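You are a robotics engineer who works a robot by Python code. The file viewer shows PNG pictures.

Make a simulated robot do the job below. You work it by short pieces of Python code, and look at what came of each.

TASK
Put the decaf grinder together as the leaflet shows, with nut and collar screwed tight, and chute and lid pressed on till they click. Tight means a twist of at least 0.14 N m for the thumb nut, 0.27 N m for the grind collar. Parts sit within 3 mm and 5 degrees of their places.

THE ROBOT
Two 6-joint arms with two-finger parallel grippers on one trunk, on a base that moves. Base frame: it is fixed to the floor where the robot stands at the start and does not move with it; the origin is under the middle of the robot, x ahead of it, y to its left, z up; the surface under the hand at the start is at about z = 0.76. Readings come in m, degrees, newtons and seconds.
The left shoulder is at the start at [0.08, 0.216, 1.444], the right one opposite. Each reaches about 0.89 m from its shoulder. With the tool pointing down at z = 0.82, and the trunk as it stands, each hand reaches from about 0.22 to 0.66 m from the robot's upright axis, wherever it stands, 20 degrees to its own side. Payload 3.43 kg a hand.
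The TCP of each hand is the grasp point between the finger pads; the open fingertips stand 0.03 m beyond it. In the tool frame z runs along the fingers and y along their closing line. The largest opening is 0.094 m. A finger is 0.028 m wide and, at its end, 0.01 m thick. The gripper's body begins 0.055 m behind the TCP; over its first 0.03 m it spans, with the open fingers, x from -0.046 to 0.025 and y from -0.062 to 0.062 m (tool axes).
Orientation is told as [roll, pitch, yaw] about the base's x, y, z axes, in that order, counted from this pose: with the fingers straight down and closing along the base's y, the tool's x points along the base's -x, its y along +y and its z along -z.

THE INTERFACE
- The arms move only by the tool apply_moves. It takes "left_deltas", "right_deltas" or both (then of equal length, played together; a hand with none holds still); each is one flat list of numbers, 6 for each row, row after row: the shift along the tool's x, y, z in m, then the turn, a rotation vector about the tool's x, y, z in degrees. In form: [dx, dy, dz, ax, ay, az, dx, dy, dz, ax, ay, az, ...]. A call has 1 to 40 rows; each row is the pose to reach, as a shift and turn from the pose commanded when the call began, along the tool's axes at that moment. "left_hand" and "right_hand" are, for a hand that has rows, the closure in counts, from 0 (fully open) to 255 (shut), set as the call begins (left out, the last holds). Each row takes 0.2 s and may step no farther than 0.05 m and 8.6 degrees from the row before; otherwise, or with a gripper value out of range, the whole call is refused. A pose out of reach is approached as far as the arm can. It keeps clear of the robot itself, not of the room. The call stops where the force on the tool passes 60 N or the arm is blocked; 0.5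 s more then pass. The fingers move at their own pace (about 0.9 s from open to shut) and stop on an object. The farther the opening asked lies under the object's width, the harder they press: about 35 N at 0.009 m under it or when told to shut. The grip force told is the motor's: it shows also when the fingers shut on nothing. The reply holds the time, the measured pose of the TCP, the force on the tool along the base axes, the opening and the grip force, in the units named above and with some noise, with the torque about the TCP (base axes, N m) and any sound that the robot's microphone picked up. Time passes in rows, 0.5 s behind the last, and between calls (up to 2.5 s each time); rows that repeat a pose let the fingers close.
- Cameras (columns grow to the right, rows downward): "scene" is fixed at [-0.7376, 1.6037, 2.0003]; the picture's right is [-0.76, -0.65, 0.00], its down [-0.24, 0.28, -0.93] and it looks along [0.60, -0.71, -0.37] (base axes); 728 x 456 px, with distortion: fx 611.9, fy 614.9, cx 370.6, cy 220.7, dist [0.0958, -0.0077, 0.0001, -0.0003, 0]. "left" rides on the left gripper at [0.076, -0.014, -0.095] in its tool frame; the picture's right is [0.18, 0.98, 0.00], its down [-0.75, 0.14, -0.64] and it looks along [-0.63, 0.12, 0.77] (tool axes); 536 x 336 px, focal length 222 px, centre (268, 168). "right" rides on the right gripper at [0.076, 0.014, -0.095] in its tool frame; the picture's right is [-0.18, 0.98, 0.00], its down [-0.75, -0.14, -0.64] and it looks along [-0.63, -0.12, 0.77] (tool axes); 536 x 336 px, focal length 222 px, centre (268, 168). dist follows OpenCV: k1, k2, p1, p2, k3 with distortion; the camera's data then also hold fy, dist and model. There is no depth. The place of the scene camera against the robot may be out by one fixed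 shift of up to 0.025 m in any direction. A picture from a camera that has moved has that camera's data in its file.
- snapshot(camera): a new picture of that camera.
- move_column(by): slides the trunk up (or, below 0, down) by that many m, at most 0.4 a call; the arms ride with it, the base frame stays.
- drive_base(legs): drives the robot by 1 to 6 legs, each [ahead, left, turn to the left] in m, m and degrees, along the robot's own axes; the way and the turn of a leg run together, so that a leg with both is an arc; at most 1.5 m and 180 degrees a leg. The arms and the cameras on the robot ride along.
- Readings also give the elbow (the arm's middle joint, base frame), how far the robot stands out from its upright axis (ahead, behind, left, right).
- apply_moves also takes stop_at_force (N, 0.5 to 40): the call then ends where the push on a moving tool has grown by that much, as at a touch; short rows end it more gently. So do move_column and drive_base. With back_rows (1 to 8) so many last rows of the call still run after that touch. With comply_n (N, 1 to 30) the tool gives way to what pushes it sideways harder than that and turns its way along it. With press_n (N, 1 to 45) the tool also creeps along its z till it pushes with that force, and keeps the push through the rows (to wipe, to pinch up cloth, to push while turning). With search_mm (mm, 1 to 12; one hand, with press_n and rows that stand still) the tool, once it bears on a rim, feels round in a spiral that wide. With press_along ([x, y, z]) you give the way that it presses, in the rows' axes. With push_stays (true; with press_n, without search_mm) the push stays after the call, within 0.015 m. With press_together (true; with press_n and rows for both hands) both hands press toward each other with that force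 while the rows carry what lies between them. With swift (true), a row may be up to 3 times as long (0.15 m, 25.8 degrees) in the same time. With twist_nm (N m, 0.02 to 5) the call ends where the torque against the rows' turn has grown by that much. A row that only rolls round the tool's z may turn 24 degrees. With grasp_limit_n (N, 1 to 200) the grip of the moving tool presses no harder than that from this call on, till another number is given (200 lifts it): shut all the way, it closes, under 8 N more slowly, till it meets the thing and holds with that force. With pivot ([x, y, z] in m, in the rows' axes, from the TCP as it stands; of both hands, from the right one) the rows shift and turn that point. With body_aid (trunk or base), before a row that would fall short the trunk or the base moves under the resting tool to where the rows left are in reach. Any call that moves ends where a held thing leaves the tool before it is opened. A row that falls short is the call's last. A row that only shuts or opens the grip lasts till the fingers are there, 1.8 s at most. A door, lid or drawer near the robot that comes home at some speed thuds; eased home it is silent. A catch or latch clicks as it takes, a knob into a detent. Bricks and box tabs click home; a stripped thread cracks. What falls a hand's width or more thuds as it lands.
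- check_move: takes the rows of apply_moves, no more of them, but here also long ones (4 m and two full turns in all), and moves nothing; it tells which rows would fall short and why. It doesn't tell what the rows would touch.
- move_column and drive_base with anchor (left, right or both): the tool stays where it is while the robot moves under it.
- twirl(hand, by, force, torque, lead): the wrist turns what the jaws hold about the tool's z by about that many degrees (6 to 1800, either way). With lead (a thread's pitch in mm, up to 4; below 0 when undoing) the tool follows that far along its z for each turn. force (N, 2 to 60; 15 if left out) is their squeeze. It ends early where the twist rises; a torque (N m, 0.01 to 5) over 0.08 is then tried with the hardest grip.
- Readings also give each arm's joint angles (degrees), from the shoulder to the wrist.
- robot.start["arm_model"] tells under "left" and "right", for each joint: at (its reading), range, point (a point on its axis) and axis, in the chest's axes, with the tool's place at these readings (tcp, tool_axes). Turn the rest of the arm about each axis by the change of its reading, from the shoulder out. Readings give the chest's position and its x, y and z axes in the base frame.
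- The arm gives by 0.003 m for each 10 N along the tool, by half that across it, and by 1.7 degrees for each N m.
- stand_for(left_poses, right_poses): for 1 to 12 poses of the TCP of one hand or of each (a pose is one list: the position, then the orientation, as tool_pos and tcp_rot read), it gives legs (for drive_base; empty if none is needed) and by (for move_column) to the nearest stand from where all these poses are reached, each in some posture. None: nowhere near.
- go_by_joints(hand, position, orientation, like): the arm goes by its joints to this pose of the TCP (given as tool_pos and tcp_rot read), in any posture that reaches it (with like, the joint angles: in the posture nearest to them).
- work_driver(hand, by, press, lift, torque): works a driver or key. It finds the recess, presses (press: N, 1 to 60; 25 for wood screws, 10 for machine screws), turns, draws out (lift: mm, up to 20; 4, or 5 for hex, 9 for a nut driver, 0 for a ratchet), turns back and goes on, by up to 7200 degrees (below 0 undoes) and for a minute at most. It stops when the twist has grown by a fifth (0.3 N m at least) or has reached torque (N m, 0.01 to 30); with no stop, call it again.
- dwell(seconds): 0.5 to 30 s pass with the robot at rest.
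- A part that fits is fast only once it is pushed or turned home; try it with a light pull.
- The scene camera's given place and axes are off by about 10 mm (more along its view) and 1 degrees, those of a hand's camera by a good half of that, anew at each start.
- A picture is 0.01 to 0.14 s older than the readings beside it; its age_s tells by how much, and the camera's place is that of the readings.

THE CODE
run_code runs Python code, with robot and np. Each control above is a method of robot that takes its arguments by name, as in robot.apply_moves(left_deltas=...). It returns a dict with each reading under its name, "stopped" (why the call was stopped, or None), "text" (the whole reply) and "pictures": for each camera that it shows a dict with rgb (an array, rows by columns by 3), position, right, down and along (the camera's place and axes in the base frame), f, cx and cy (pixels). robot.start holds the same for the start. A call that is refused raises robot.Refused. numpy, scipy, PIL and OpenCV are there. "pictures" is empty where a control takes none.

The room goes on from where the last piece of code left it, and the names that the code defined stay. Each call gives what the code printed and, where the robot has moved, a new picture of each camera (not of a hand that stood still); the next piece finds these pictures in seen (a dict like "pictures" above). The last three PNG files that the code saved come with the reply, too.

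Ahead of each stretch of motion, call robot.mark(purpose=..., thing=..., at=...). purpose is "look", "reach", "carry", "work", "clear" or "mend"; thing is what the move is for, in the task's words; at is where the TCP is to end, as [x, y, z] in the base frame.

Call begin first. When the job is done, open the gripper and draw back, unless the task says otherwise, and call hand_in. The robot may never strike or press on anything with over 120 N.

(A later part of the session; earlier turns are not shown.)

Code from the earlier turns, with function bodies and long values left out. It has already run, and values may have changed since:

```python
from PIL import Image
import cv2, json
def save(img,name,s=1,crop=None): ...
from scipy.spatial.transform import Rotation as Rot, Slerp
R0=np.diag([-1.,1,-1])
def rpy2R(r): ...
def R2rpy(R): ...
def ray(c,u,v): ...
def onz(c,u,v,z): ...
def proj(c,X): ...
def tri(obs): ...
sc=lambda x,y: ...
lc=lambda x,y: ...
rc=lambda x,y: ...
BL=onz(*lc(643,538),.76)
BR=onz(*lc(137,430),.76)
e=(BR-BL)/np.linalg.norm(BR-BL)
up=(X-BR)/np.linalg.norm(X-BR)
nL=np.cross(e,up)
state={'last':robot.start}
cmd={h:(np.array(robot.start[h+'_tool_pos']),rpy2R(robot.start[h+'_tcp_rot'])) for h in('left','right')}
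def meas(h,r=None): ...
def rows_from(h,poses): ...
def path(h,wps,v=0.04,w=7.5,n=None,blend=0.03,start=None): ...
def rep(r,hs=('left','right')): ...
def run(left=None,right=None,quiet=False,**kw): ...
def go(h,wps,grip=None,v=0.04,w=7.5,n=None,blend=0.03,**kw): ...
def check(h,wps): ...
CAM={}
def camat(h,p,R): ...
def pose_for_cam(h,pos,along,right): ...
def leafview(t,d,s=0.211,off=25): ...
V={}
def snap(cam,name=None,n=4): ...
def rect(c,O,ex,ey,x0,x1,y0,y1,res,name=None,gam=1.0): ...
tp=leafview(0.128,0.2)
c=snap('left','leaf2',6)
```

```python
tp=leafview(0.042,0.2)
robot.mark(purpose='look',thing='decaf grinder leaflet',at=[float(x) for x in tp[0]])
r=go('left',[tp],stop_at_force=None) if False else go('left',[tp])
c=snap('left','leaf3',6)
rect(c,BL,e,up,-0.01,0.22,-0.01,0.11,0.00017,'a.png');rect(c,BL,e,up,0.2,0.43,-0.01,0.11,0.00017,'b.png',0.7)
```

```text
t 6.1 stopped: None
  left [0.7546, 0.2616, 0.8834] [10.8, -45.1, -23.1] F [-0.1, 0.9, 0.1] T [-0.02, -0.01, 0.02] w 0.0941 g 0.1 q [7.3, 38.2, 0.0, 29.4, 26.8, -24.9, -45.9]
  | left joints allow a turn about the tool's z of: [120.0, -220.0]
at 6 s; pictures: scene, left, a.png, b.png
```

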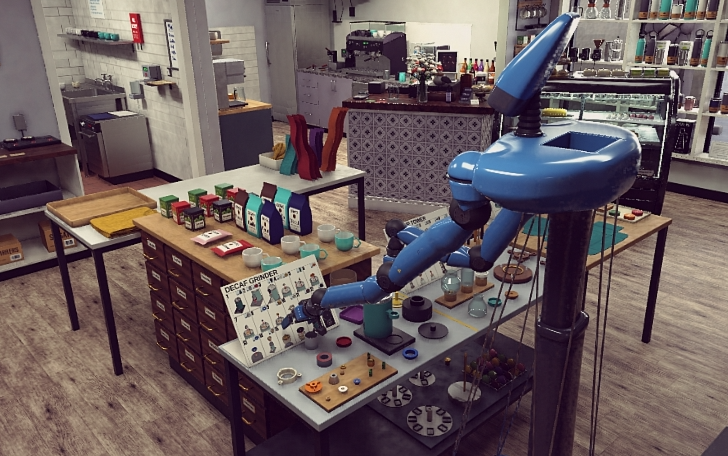

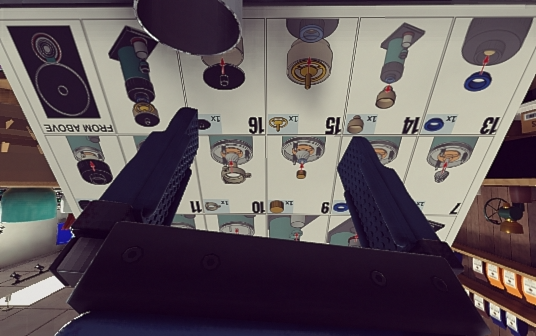

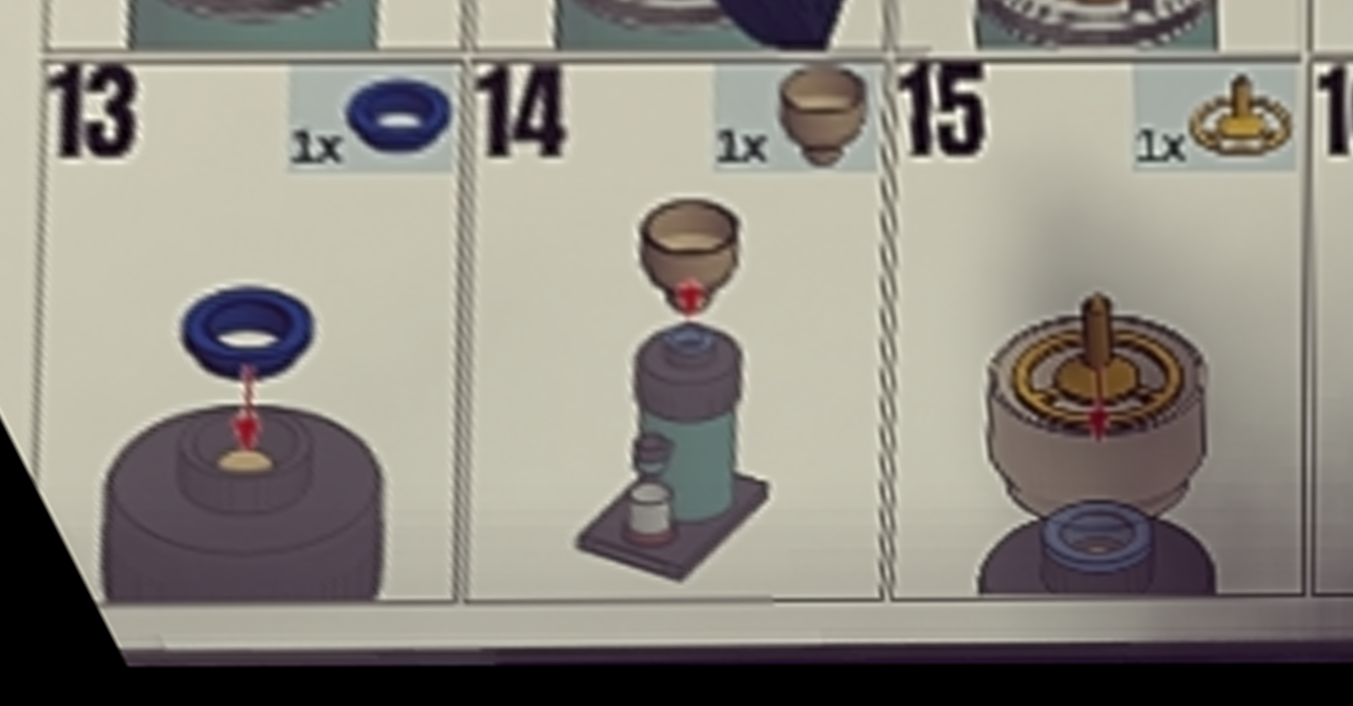

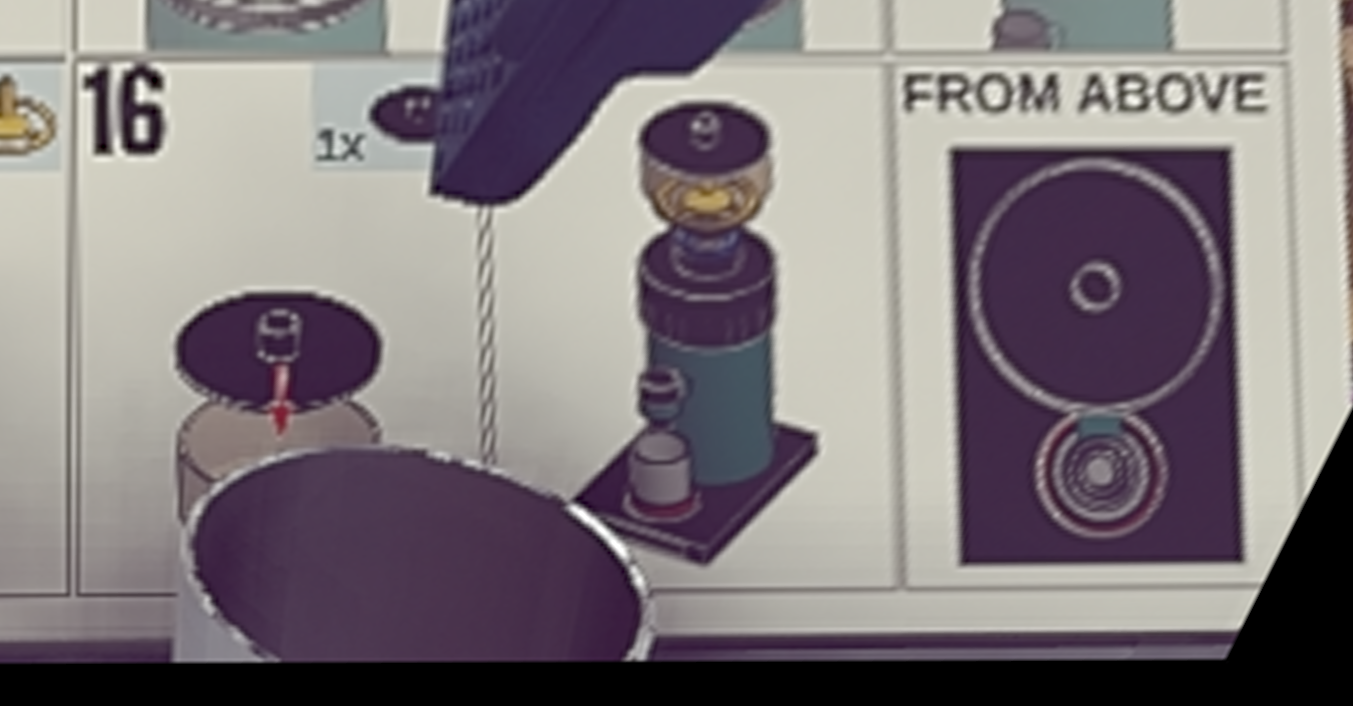

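```python
def toolpose(h,c):
    t,M=CAM[h];A=np.stack([c['right'],c['down'],c['along']],1);R=A@M.T
    return c['position']-R@t,R
# nominal camera axes, exact
for h,s in(('left',1),('right',-1)):
    a=np.array([-0.6312,0.1183*s,0.7666]); a/=np.linalg.norm(a); rr=np.array([0.1843*s,0.9829,0]); rr-=a*(a@rr); rr/=np.linalg.norm(rr)
    CAM[h]=(CAM[h][0],np.stack([rr,np.cross(a,rr),a],1))
for n,h in(('left0','left'),('right0','right'),('leaf1','left'),('leaf2','left'),('leaf3','left')):
    p,R=toolpose(h,V[n]); print(n,p,R2rpy(R))
for t in(0.215,0.128,0.042): print(leafview(t,0.2)[0],R2rpy(leafview(t,0.2)[1]))
print(cmd['left'][0],R2rpy(cmd['left'][1]))
print(state['last']['pictures']['left']['position'],V['leaf3']['position'], seen['left']['position'])
c=snap('right','right0b',6); print(c['position'])
def zoom(c,crop,s,name,gam=0.75,grid=10):
    x0,y0,x1,y1=crop
    im=np.clip(c['rgb'][y0:y1,x0:x1].astype(np.float32),0,255)
    im=cv2.resize(im,None,fx=s,fy=s,interpolation=cv2.INTER_CUBIC)
    im=np.ascontiguousarray((255*(np.clip(im,0,255)/255)**gam).astype(np.uint8))
    if grid:
        for x in range((x0//grid+1)*grid,x1,grid):
            X=int((x-x0+.5)*s); cv2.line(im,(X,0),(X,6),(255,255,0),1); cv2.putText(im,str(x),(X-12,18),0,0.38,(255,255,0),1)
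        for y in range((y0//grid+1)*grid,y1,grid):
            Y=int((y-y0+.5)*s); cv2.line(im,(0,Y),(6,Y),(255,255,0),1); cv2.putText(im,str(y),(8,Y+4),0,0.38,(255,255,0),1)
    if name: Image.fromarray(im).save(name)
    return im
zoom(V['right0b'],(230,0,400,230),5,'a.png')
zoom(V['scene1'],(315,250,435,340),10,'b.png')
zoom(V['left0'],(30,0,310,190),5,'c.png')
```

```text
left0 [0.4712 0.428  0.9996] [-0.1158 -0.0428  0.0103]
right0 [ 0.5314 -0.0319  0.9999] [ 0.0348 -0.0023 -0.0013]
leaf1 [0.8376 0.2486 1.0358] [ 10.7846 -45.1301 -23.0952]
leaf2 [0.7958 0.2571 0.9605] [ 10.728  -44.9557 -23.0098]
leaf3 [0.7549 0.2622 0.8832] [ 10.7787 -45.1139 -22.9689]
[0.8391 0.2493 1.0349] [ 10.8859 -45.2043 -23.2599]
[0.7975 0.2552 0.9586] [ 10.8859 -45.2043 -23.2599]
[0.7565 0.2611 0.8833] [ 10.8859 -45.2043 -23.2599]
[0.7565 0.2611 0.8832] [ 10.9037 -45.1604 -23.2627]
Traceback (most recent call last):
  File "code8", line 13, in <module>
    print(state['last']['pictures']['left']['position'],V['leaf3']['position'], seen['left']['position'])
          ~~~~~~~~~~~~~~~~~~~~~~~~~^^^^^^^^
KeyError: 'left'
at 6 s; pictures: none, as the robot has not moved
```

```python
print(seen.keys(),V['leaf3']['position'], seen['left']['position'] if 'left' in seen else None)
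rr_=robot.snapshot(camera='left'); print({k:v for k,v in rr_.items() if k!='pictures'}); print(rr_['pictures']['left']['position'],rr_['pictures']['left']['age_s'])
c=snap('right','right0b',6); print(c['position'],V['right0']['position'],c['along'],V['right0']['along'])
def zoom(c,crop,s,name,gam=0.75,grid=10):
    x0,y0,x1,y1=crop
    im=np.clip(c['rgb'][y0:y1,x0:x1].astype(np.float32),0,255)
    im=cv2.resize(im,None,fx=s,fy=s,interpolation=cv2.INTER_CUBIC)
    im=np.ascontiguousarray((255*(np.clip(im,0,255)/255)**gam).astype(np.uint8))
    if grid:
        for x in range((x0//grid+1)*grid,x1,grid):
            X=int((x-x0+.5)*s); cv2.line(im,(X,0),(X,6),(255,255,0),1); cv2.putText(im,str(x),(X-12,18),0,0.38,(255,255,0),1)
        for y in range((y0//grid+1)*grid,y1,grid):
            Y=int((y-y0+.5)*s); cv2.line(im,(0,Y),(6,Y),(255,255,0),1); cv2.putText(im,str(y),(8,Y+4),0,0.38,(255,255,0),1)
    if name: Image.fromarray(im).save(name)
    return im
zoom(V['right0b'],(230,0,400,230),5,'a.png')
zoom(V['scene1'],(315,250,435,340),10,'b.png')
zoom(V['left0'],(30,0,310,190),5,'c.png');
```

```text
dict_keys(['scene', 'right', 'left']) [0.634  0.2792 0.8934] [0.634  0.2792 0.8934]
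{'stopped': None, 'text': 'taken', 'taken': ''}
[0.634  0.2792 0.8934] 0.097
[ 0.4557 -0.018   1.0945] [ 0.4554 -0.018   1.0949] [ 0.631  -0.1178 -0.7667] [ 0.6312 -0.1178 -0.7666]
at 6 s; pictures: a.png, b.png, c.png
```

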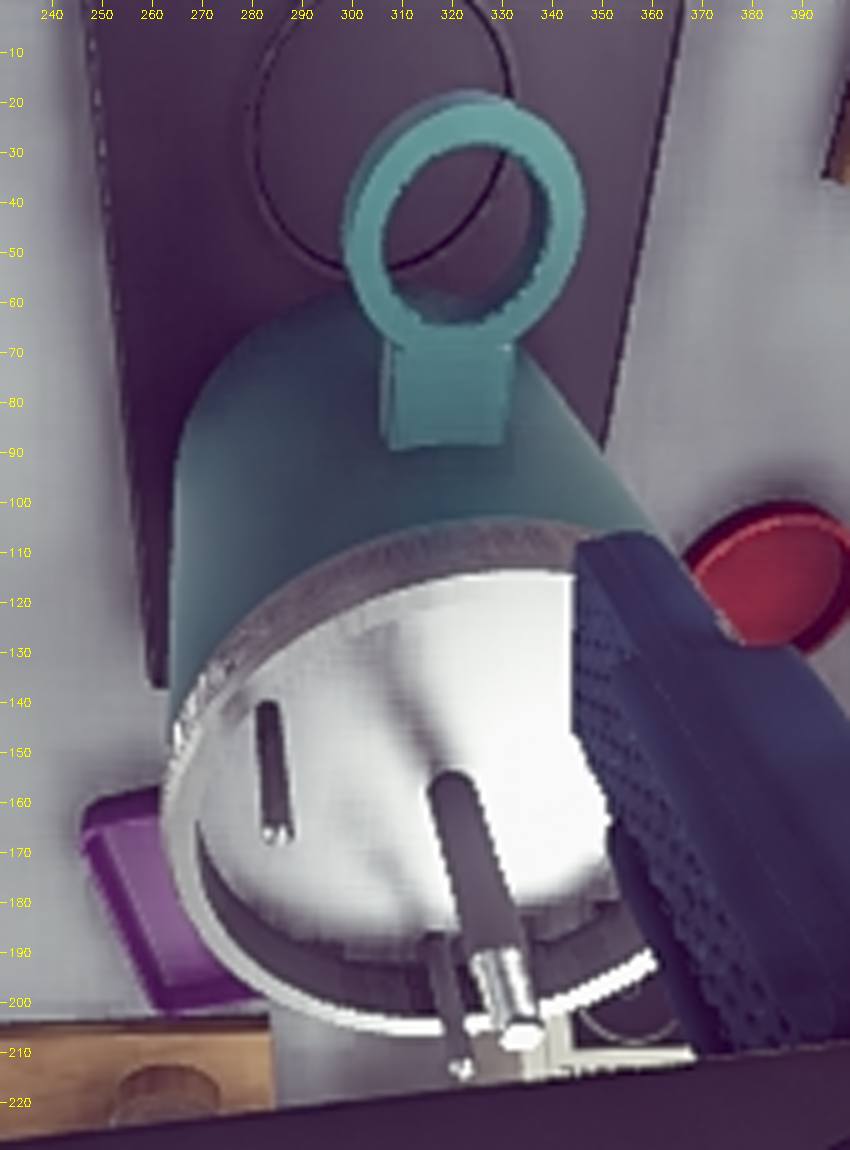

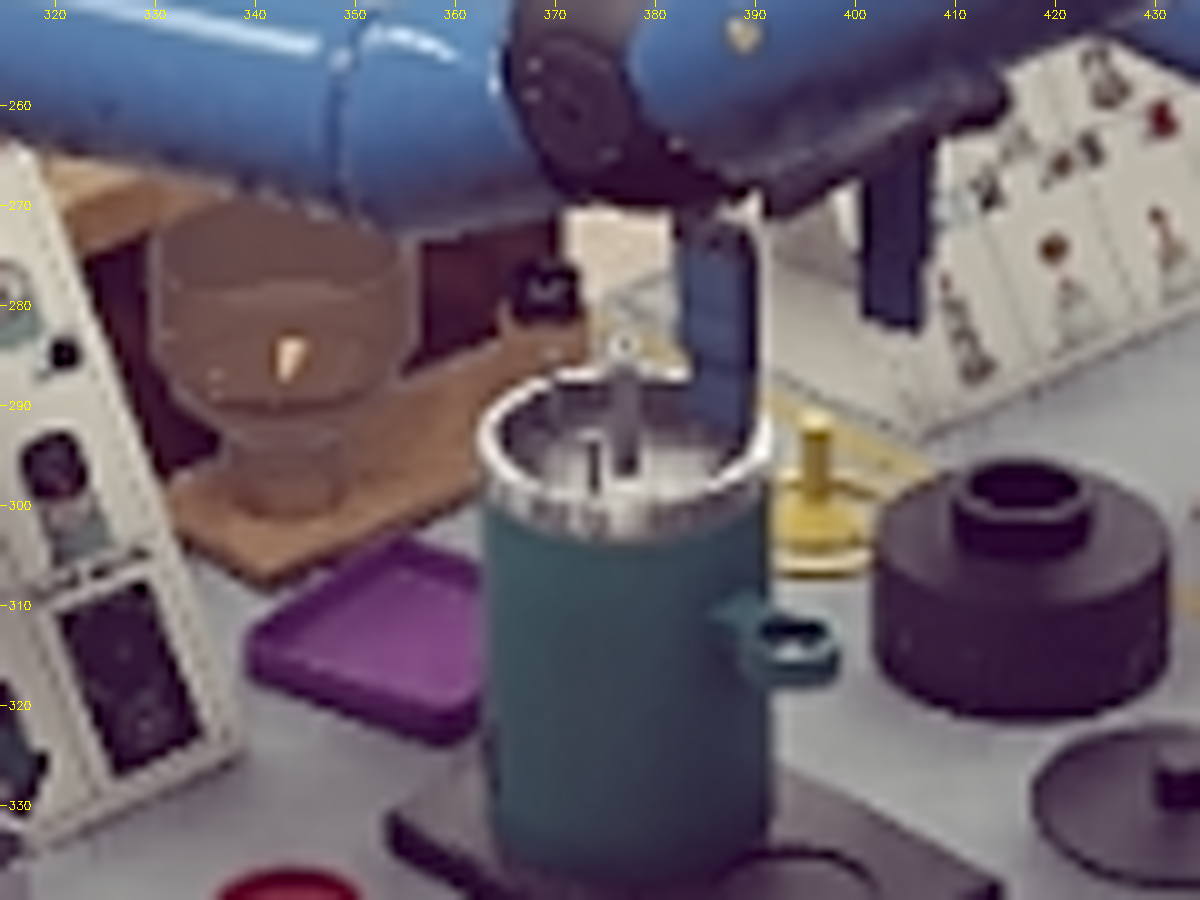

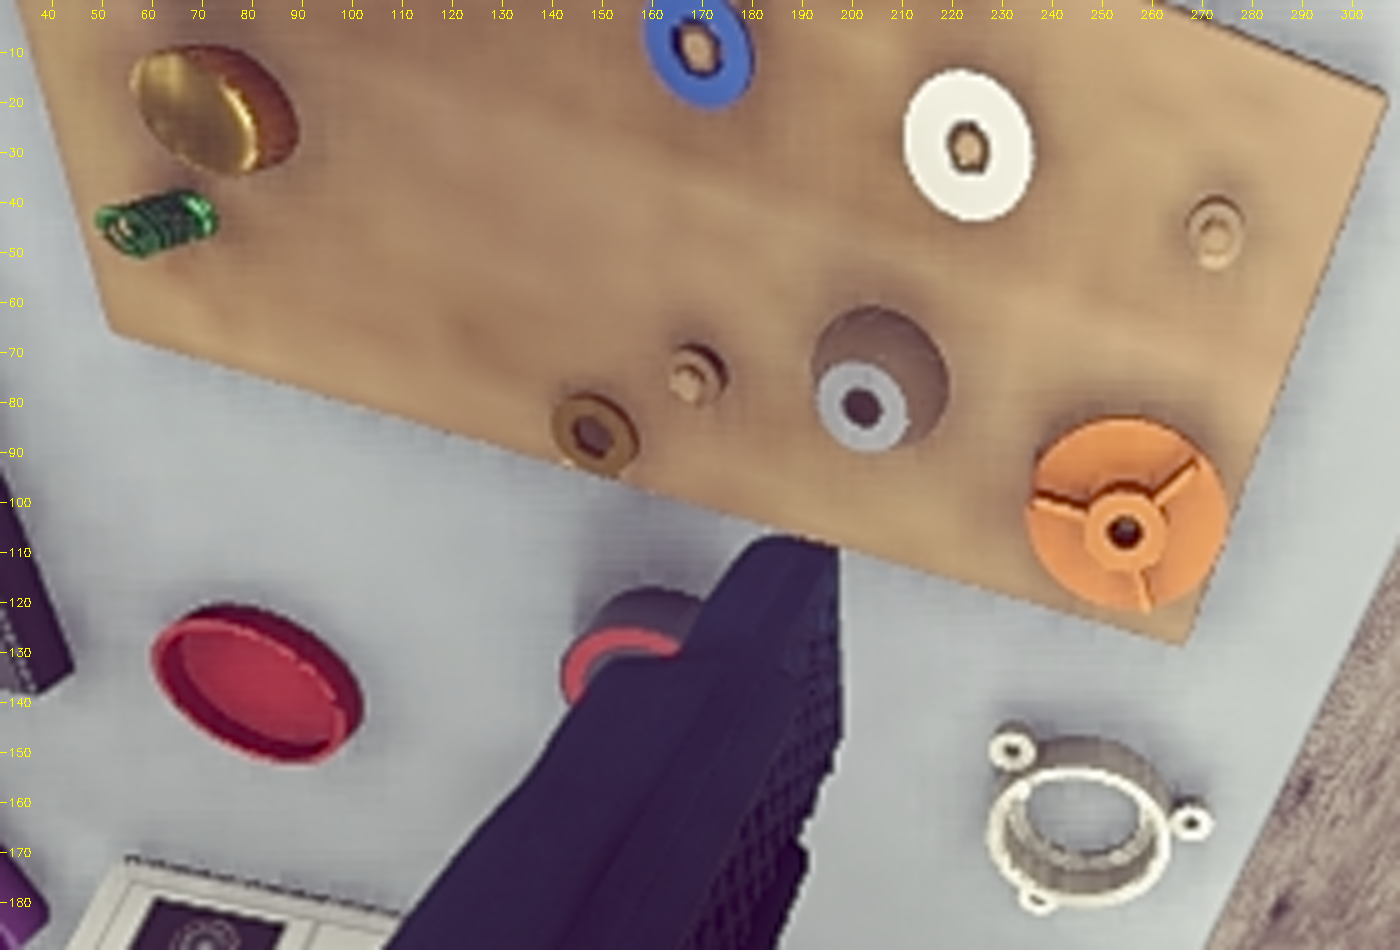

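```python
from scipy.optimize import least_squares
L0,R0v,S1=V['left0'],V['right0b'],V['scene1']
s6=lambda x,y:(270+x/6-.5,260+y/6-.5)
s10=lambda x,y:(315+x/10-.5,250+y/10-.5)
l5=lambda x,y:(30+x/5-.5,y/5-.5)
r5=lambda x,y:(230+x/5-.5,y/5-.5)
pts=[(onz(L0,*l5(1387,93),.768),s6(353,905)),(onz(L0,*l5(1185,645),.768),s6(175,774)),(onz(L0,*l5(110,330),.768),s6(583,552)),
 (BR,s6(415,398)),(BL,(249-.5,367.6-.5)),(onz(L0,353.5,14.7,.76),(318.5,424.5)),(onz(R0v,216/2.5,308/2.5,.76),s6(1083,293)),(onz(R0v,*r5(272,1020),.76),s10(260,585))]
def adj(c,x):
    d=dict(c);Q=Rot.from_rotvec(x[:3]).as_matrix()
    for k in('right','down','along'): d[k]=Q@c[k]
    d['position']=c['position']+x[3:]; return d
def f(x):
    c=adj(S1,x); return np.concatenate([(proj(c,X)[0]-uv) for X,uv in pts]+[x[:3]/0.017,x[3:]/0.02])
o=least_squares(f,np.zeros(6),loss='soft_l1'); print(o.x,f(o.x)[:16]); SCX=o.x; SC=adj(S1,SCX)
for X,uv in pts: print(X)
print('shaft top',tri([(SC,*s10(623,345)),(R0v,*r5(522,1036))]))
print('teal ring top',tri([(SC,*s10(795,633)),(R0v,*r5(470,235))]))
print('base ring',tri([(SC,*s6(748,475)),(R0v,*r5(383,130))]))
print('collar neck top',tri([(SC,*s10(1022,490)),(R0v,350/2.5,311/2.5)]))
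print('cup top',tri([(SC,*s6(248,449)),(R0v,1112/2.5,408/2.5)]))
print('ring burr top',tri([(SC,*s6(326,580)),(R0v,1240/2.5,212/2.5)]))
print('lid knob base',onz(SC,*s6(980,422),.77),'gasket',onz(SC,*s6(841,558),.772))
print('hopper base',onz(SC,*s10(283,497),.768),'chute base',onz(SC,*s10(545,355),.768),'guard',onz(SC,*s10(818,545),.762))
print('front edge',onz(SC,*s6(1260,420),.76),onz(SC,*s6(470,900),.76))
print('plate corners',onz(SC,*s6(718,555),.775),onz(SC,*s6(873,470),.775),onz(SC,*s6(502,428),.775))
```

```text
[-0.0119 -0.0176 -0.0014  0.0033  0.0108  0.0094] [ -0.1278   0.5983  -0.6405  -0.4239   1.149    1.0945   1.2829  -0.3804  -0.9067  -0.2946  -0.0033  -0.2183 -15.936   -5.672    1.6104   1.6447]
[0.42   0.4666 0.768 ]
[0.5802 0.4457 0.768 ]
[0.538 0.135 0.768]
[0.7594 0.0477 0.76  ]
[0.8188 0.4656 0.76  ]
[0.4065 0.5238 0.76  ]
[ 0.5782 -0.351   0.76  ]
[ 0.8408 -0.0533  0.76  ]
shaft top (array([0.5996, 0.0083, 0.9787]), [0.0003, 0.0003])
teal ring top (array([0.5049, 0.0197, 0.8939]), [0.0018, 0.0018])
base ring (array([0.5038, 0.0198, 0.7855]), [0.0012, 0.0012])
collar neck top (array([ 0.5607, -0.1993,  0.8469]), [0.0008, 0.0008])
cup top (array([0.7374, 0.2277, 0.8092]), [0.0023, 0.0023])
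ring burr top (array([0.6241, 0.2744, 0.785 ]), [0.0027, 0.0027])
lid knob base [ 0.4446 -0.1482  0.77  ] gasket [0.4166 0.0409 0.772 ]
hopper base [ 0.8916 -0.1129  0.768 ] chute base [ 0.8924 -0.2891  0.768 ] guard [ 0.6933 -0.235   0.762 ]
front edge [ 0.3152 -0.2828  0.76  ] [0.3841 0.4141 0.76  ]
plate corners [0.4734 0.0902 0.775 ] [ 0.4584 -0.0491  0.775 ] [0.674  0.0634 0.775 ]
at 6 s; pictures: none, as the robot has not moved
```

```python
S3=adj(snap('scene','scene3',6),SCX); S0=adj(V['scene0'],SCX)
def draw(im,c,crop,s,X,col=(0,255,0),closed=False,dots=False):
    uv=(proj(c,X)-np.array(crop[:2])+.5)*s
    if dots:
        for q in uv: cv2.circle(im,(int(q[0]),int(q[1])),2,col,-1)
    else: cv2.polylines(im,[np.round(uv*16-8).astype(np.int32)],closed,col,1,cv2.LINE_AA,4)
def box(im,c,crop,s,p,R,x,y,z,col):
    for zz in z: draw(im,c,crop,s,[p+R@np.array([a,b,zz]) for a,b in((x[0],y[0]),(x[1],y[0]),(x[1],y[1]),(x[0],y[1]))],col,True)
    for a in x:
        for b in y: draw(im,c,crop,s,[p+R@np.array([a,b,zz]) for zz in z],col)
ims=[]
for c,v,crop in((S0,'left0',(290,285,360,360)),(S3,'leaf3',(270,275,340,350))):
    im=zoom(c,crop,10,None,0.6); ims.append(im.copy()); p,R=toolpose('left',V[v])
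    box(im,c,crop,10,p,R,(-.046,.025),(-.062,.062),(-.055,-.085),(0,255,0))
    box(im,c,crop,10,p,R,(-.014,.014),(.047,.057),(-.055,.03),(255,255,0))
    draw(im,c,crop,10,[V[v]['position']],(255,0,0),dots=True); ims.append(im)
Image.fromarray(np.hstack(ims[:2])).save('a.png');Image.fromarray(np.hstack(ims[2:])).save('b.png')
zoom(V['leaf3'],(40,90,480,336),3,'c.png',0.45);
```

```text
at 6 s; pictures: a.png, b.png, c.png
```

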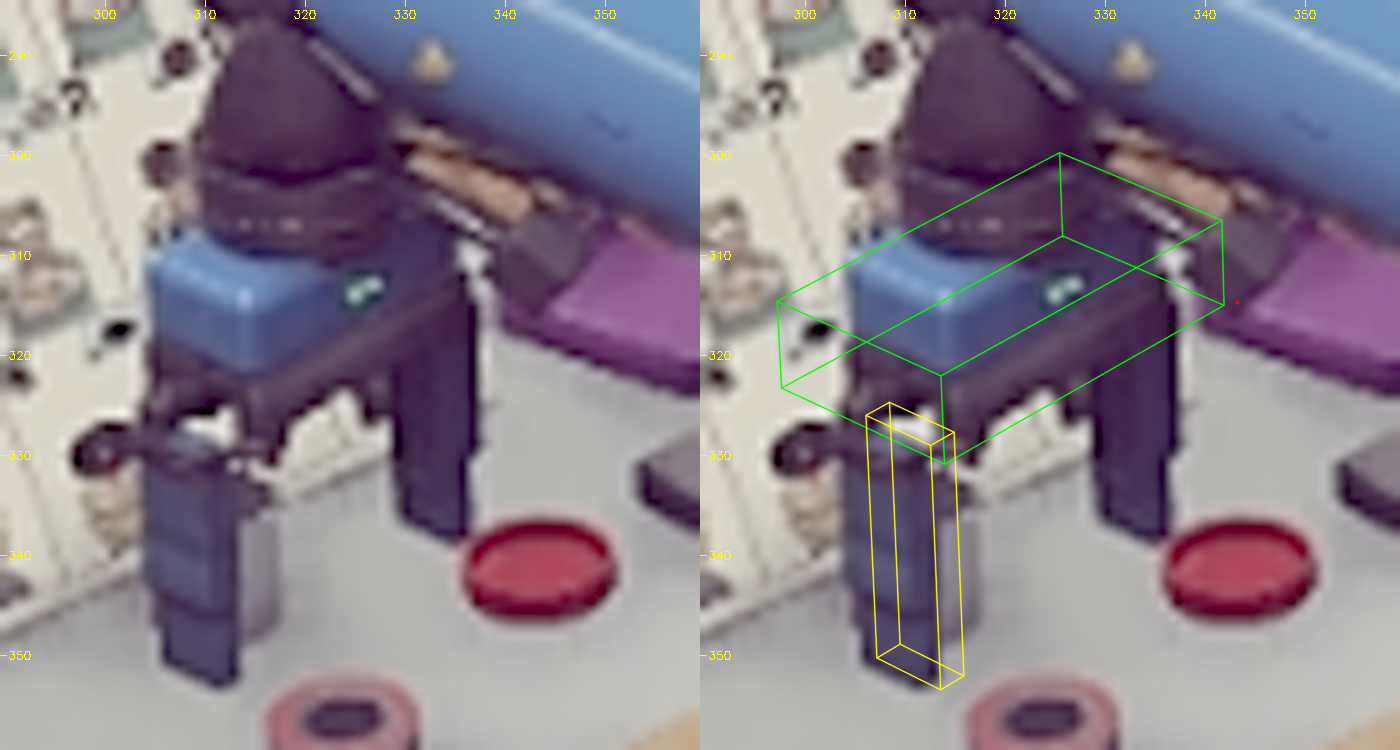

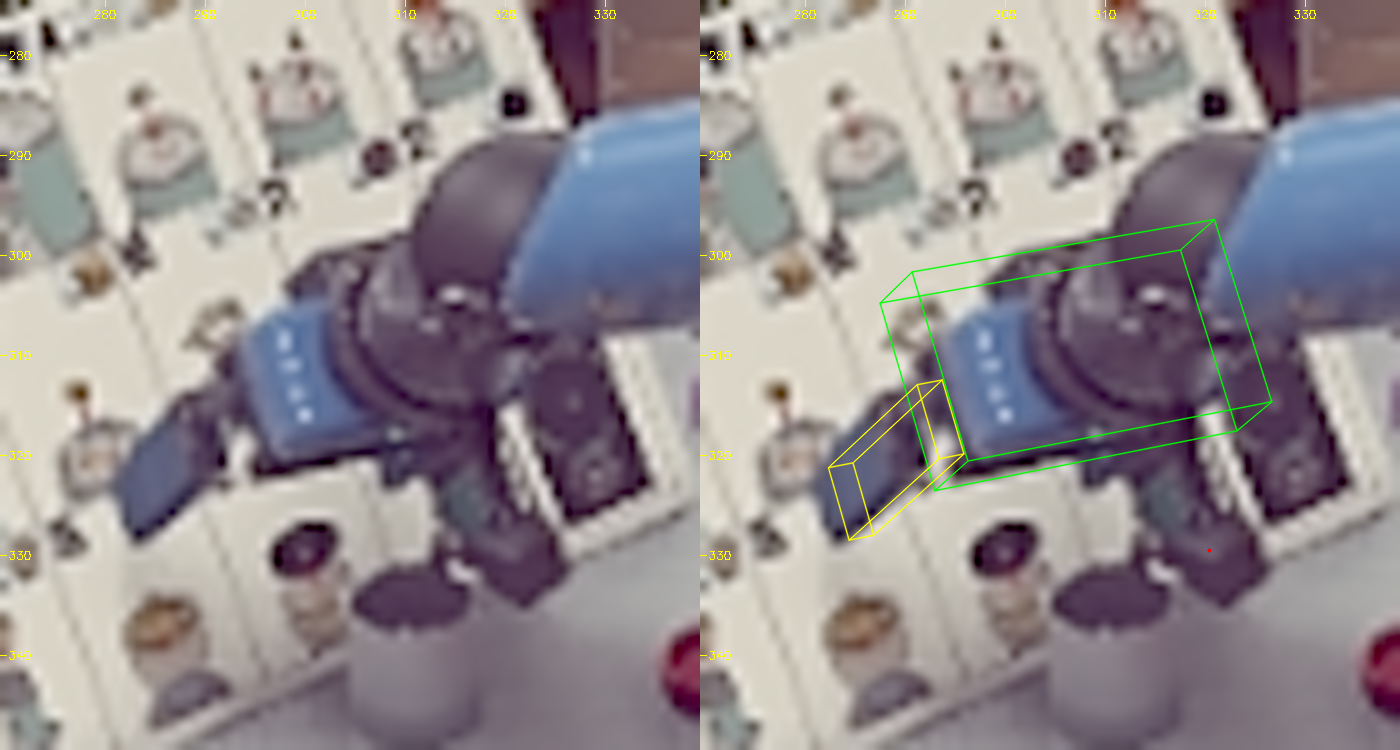

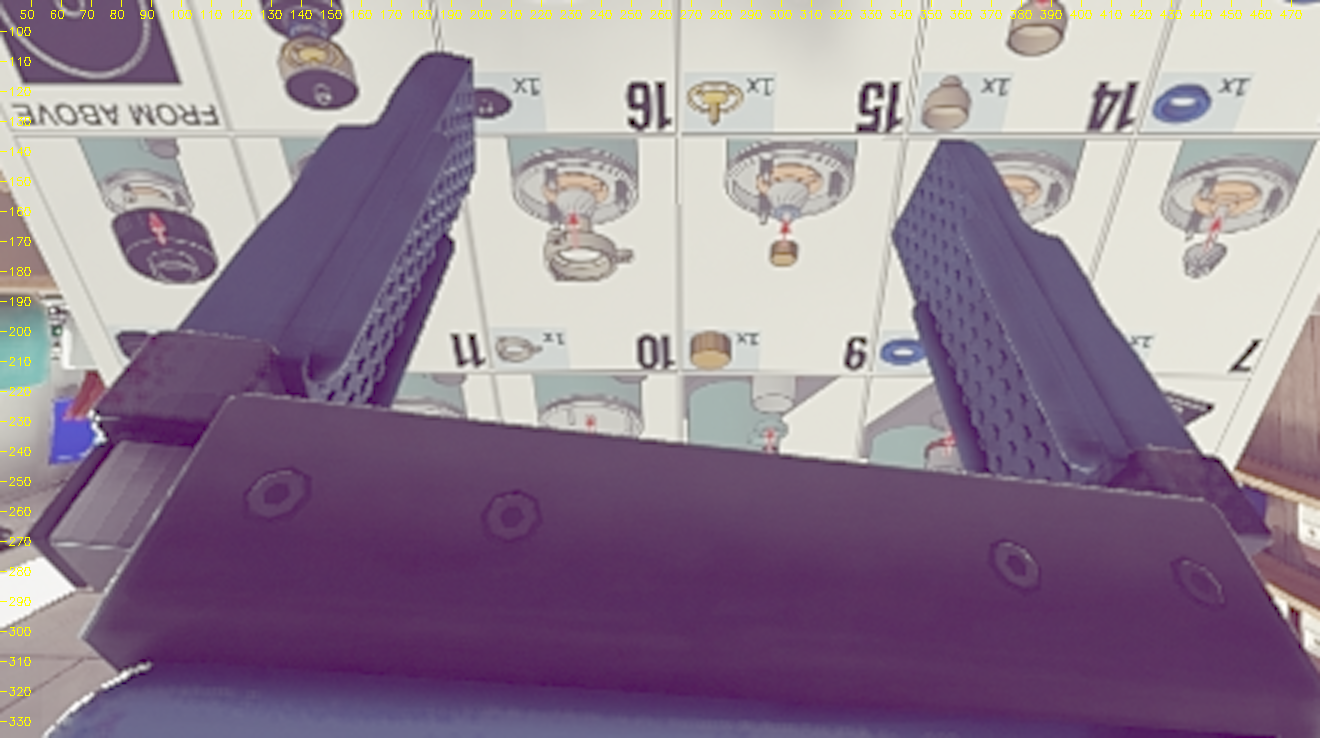

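```python
def circ(cen,r,n=90,a0=0,a1=360,R=None):
    a=np.radians(np.linspace(a0,a1,n,endpoint=(a1-a0)<360)); q=np.stack([np.cos(a),np.sin(a),0*a],1)*r
    if R is not None: q=q@R.T
    return np.array(cen)+q
def top(c,z,x0,x1,y0,y1,res,name=None,gam=0.7,tick=0.01):
    """plane z seen from above: picture up = +x, picture right = -y"""
    im=np.ascontiguousarray(rect(c,np.array([0,0,z]),np.array([0,-1.,0]),np.array([1.,0,0]),-y1,-y0,x0,x1,res,None,gam))
    for y in np.arange(np.ceil(y0/tick)*tick,y1,tick):
        X=int((y1-y)/res); cv2.line(im,(X,0),(X,6),(255,255,0),1); cv2.putText(im,'%d'%round(y*1000),(X-12,18),0,0.38,(255,255,0),1)
    for x in np.arange(np.ceil(x0/tick)*tick,x1,tick):
        Y=int((x1-x)/res); cv2.line(im,(0,Y),(6,Y),(255,255,0),1); cv2.putText(im,'%d'%round(x*1000),(8,Y+4),0,0.38,(255,255,0),1)
    if name: Image.fromarray(im).save(name)
    return im
zoom(V['right0b'],(336,0,536,260),4,'a.png',0.6)
a=top(R0v,0.894,0.47,0.56,-0.025,0.065,0.00018);b=top(R0v,0.784,0.46,0.55,-0.025,0.065,0.00018);Image.fromarray(np.hstack([a[:499,:499],b[:499,:499]])).save('b.png')
a=top(R0v,0.77,0.61,0.70,0.09,0.18,0.00018);b=top(L0,0.77,0.61,0.70,0.09,0.18,0.00018);Image.fromarray(np.hstack([a[:499,:499],b[:499,:499]])).save('c.png')
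```

```text
at 6 s; pictures: a.png, b.png, c.png
```

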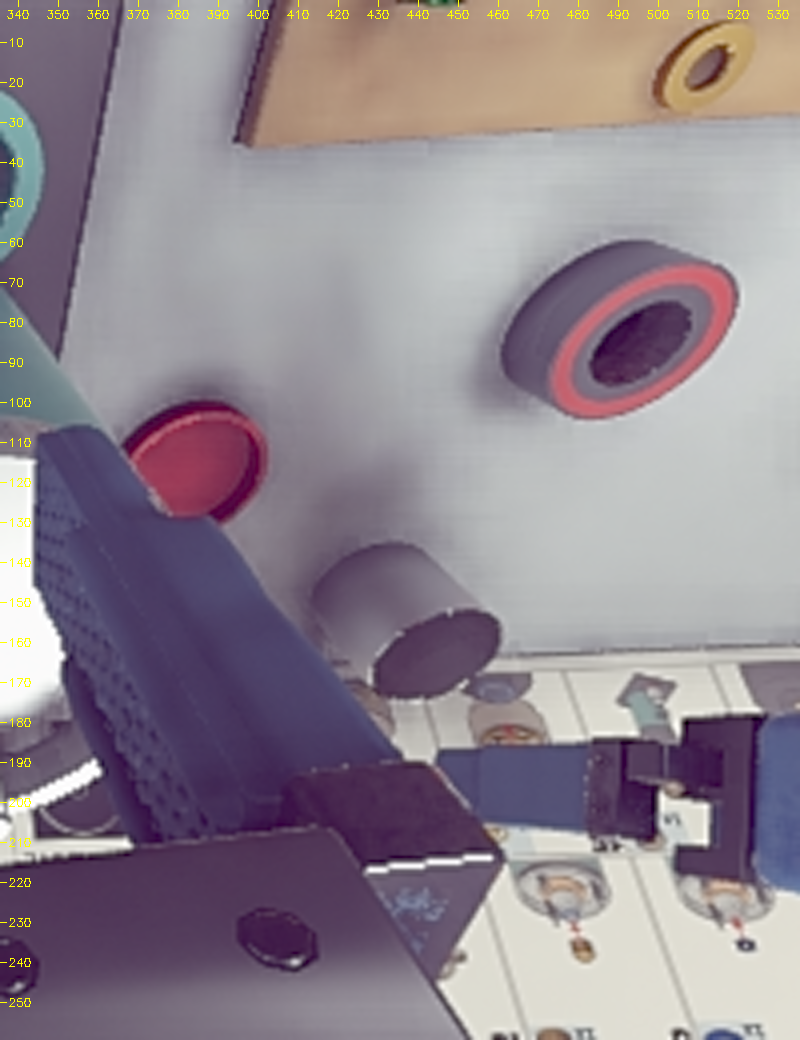

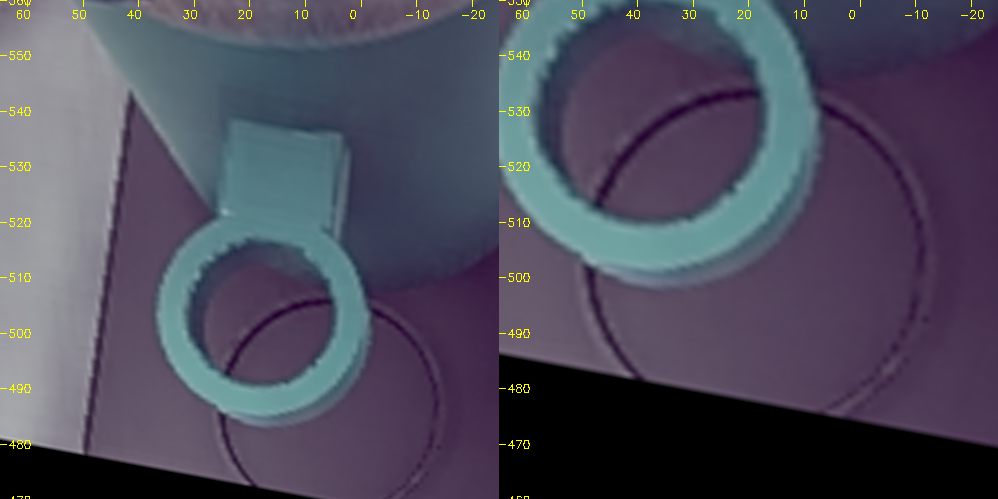

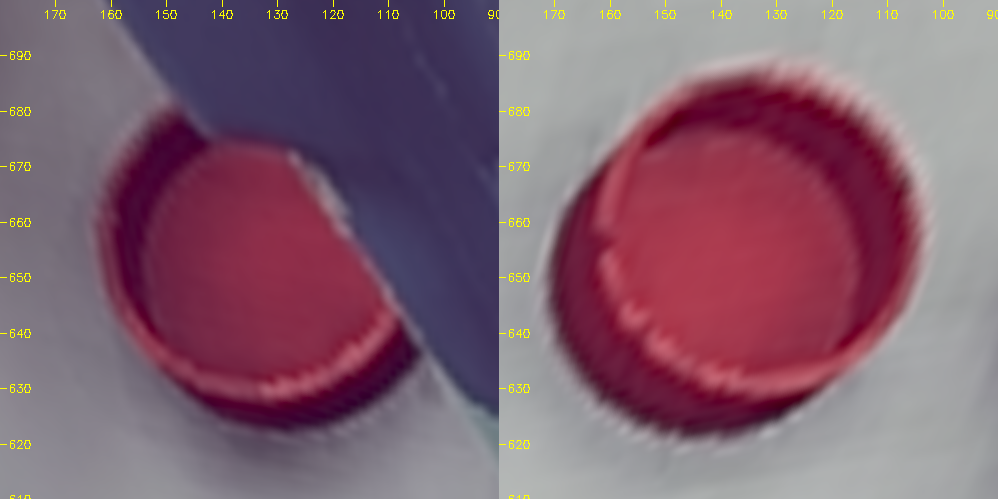

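```python
crop=(436,150,536,250);s=9
im=zoom(R0v,crop,s,None,0.55);im0=im.copy();p,R=toolpose('left',V['leaf3'])
box(im,R0v,crop,s,p,R,(-.025,.025),(-.055,.055),(-.055,-.075),(0,255,0))
box(im,R0v,crop,s,p,R,(-.046,-.025),(-.02,.02),(-.055,-.085),(255,0,0))
box(im,R0v,crop,s,p,R,(-.014,.014),(-.047,-.057),(-.055,.03),(255,255,0))
Image.fromarray(np.hstack([im0,im])).save('a.png')
ims=[]
S2=SC
for c,v,crop in((SC,'leaf1',(255,235,335,305)),):
    im=zoom(c,crop,9,None,0.6); ims.append(im.copy()); p,R=toolpose('left',V[v])
    box(im,c,crop,9,p,R,(-.025,.025),(-.055,.055),(-.055,-.075),(0,255,0))
    box(im,c,crop,9,p,R,(-.046,-.025),(-.02,.02),(-.055,-.085),(255,0,0)); ims.append(im)
Image.fromarray(np.hstack(ims)).save('b.png')
```

```text
at 6 s; pictures: a.png, b.png
```

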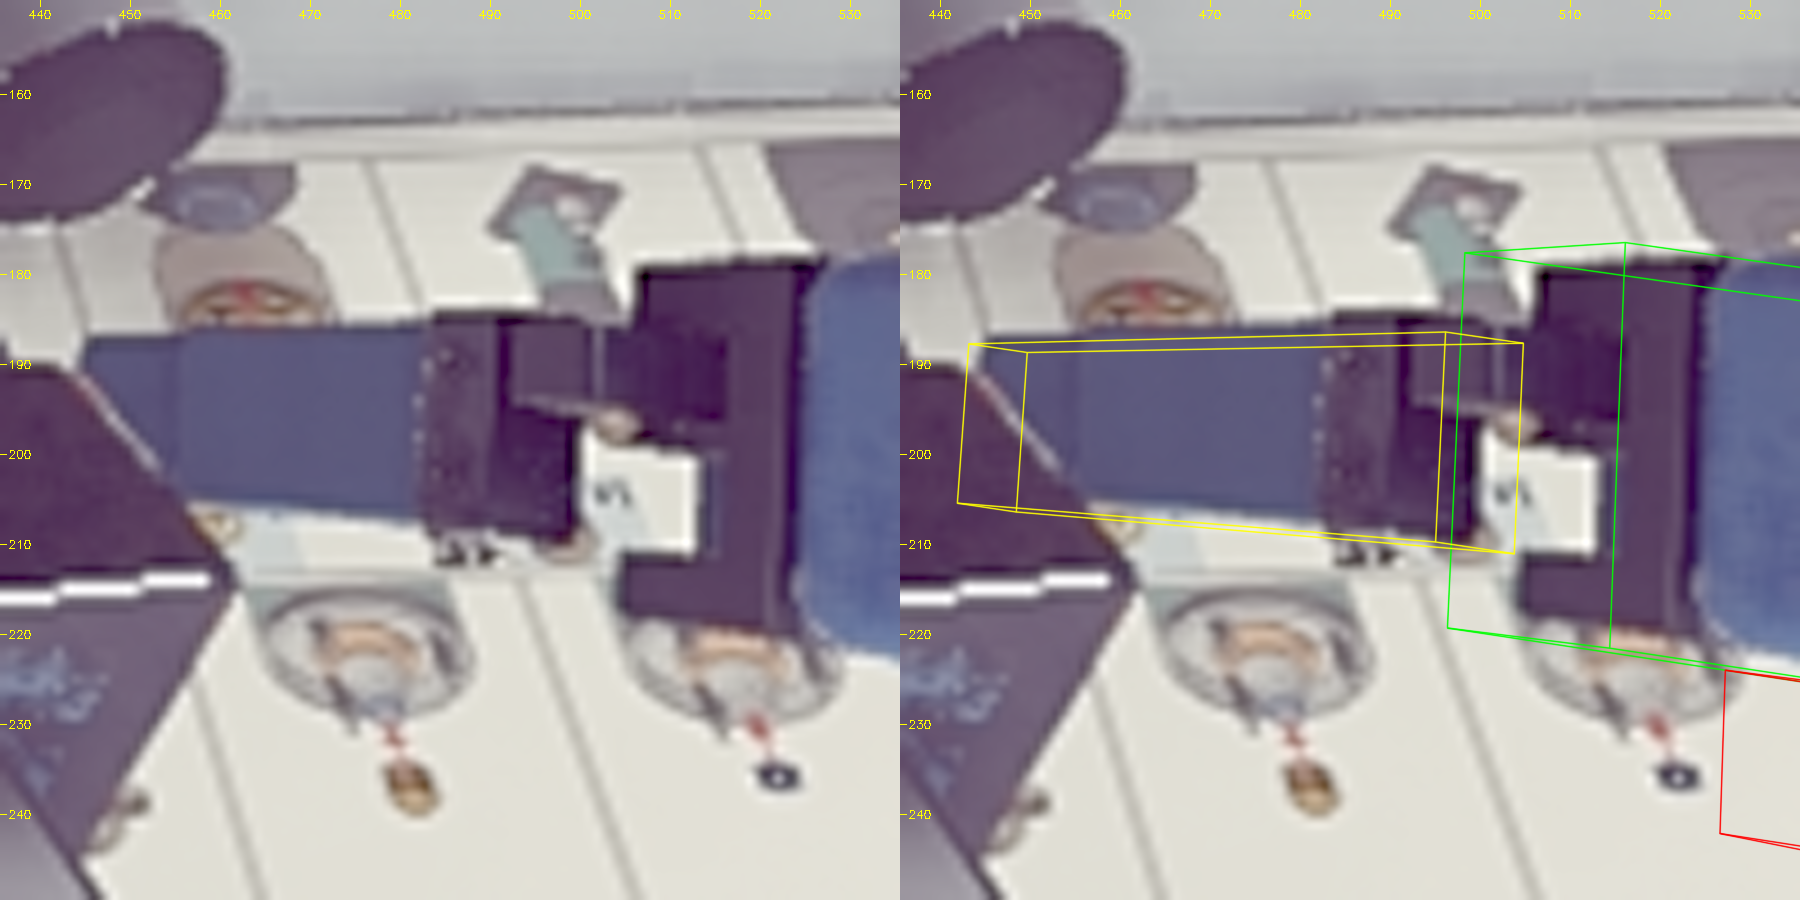

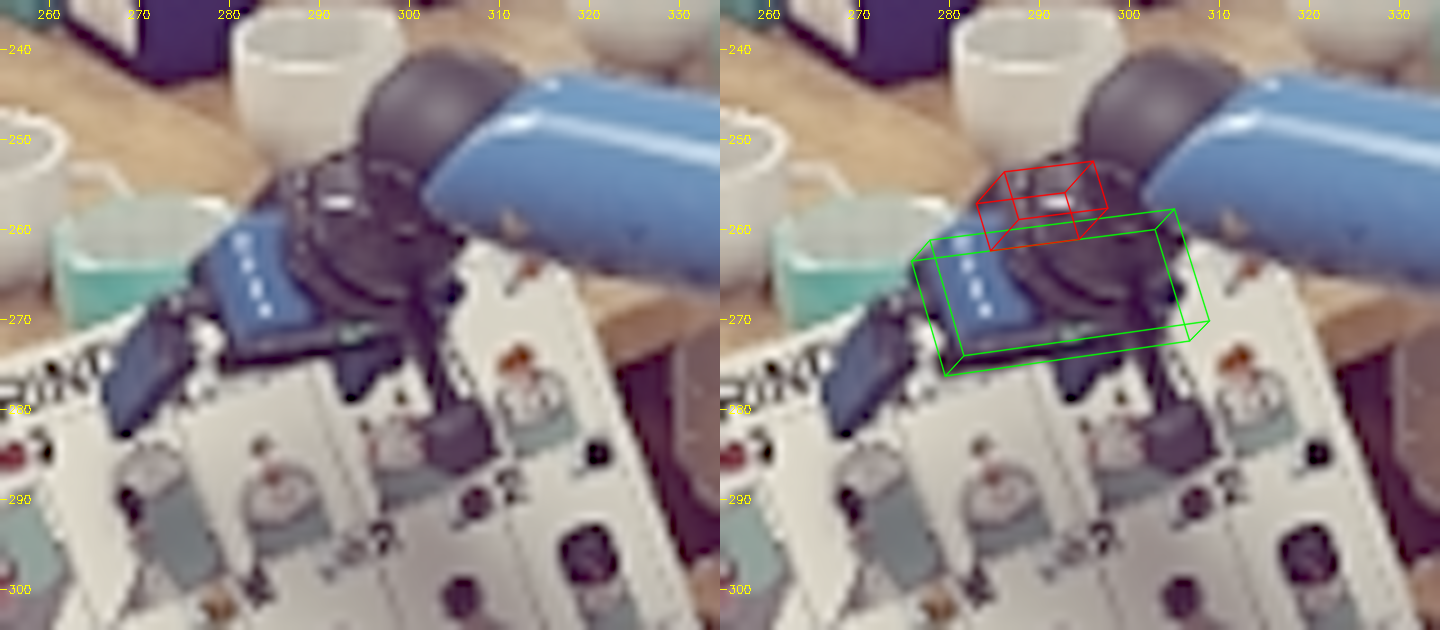

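```python
def tilt(az,th):
    """tool leaning forward by th (deg from straight down) toward azimuth az"""
    return Rot.from_euler('z',az,degrees=True).as_matrix()@Rot.from_euler('y',-th,degrees=True).as_matrix()@R0
def counts(w): return int(round(255*(1-w/0.094)))
def mark(purpose,thing,at): robot.mark(purpose=purpose,thing=thing,at=[round(float(x),4) for x in at])
tray=np.array([0.658,0.133,0.76]); Rt=tilt(-31,42)
def tcp_for_corner(pt,R,xo=0.013): return np.array(pt)-R@np.array([xo,0,0.03])
g=tcp_for_corner(tray+[0,0,0.002],Rt); pre=g-Rt[:,2]*0.05+[0,0,0.035]
print(g,pre,camat('left',g,Rt)['position'],camat('left',pre,Rt)['position'],proj(camat('left',pre,Rt),tray))
Rp=tilt(-20,42); gp=tcp_for_corner([0.504,0.018,0.786],Rp)
r=check('left',[(pre,Rt),(g,Rt),(gp,Rp)])
```

```text
[0.6491 0.1384 0.793 ] [0.6204 0.1556 0.8652] [0.539  0.1882 0.8127] [0.5103 0.2054 0.8849] [[276.2511  46.1786]]
every row is in reach
at 6 s; pictures: scene
```

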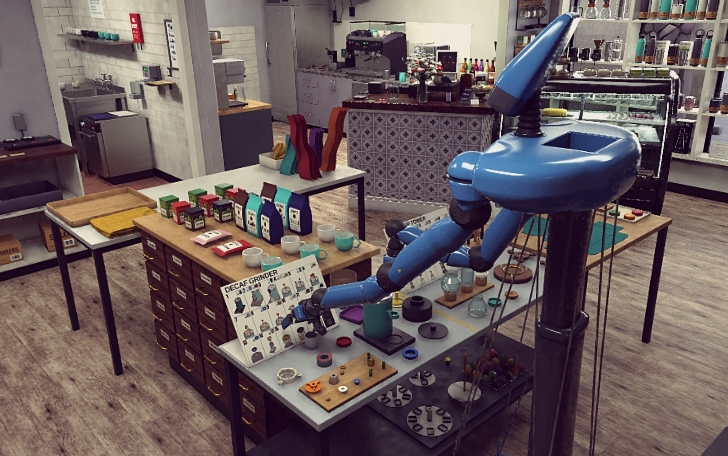

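```python
mark('reach','red drip tray',g)
r=go('left',[(pre,Rt)],grip=counts(0.078))
c=snap('left','tray_pre',5); c2=snap('right','tray_preR',5)
zoom(c,(0,0,536,250),2.6,'a.png',grid=20); zoom(c2,(300,0,536,200),5,'b.png');
```

```text
t 7.7 stopped: None
  left [0.6186, 0.1562, 0.866] [-0.2, -42.0, -30.8] F [-0.8, -0.6, -0.3] T [-0.02, -0.01, 0.01] w 0.0778 g 0.0 q [1.6, 12.0, 0.0, 70.5, 28.6, -49.0, -45.0]
  | left joints allow a turn about the tool's z of: [120.0, -210.0]
at 8 s; pictures: scene, left, a.png, b.png
```

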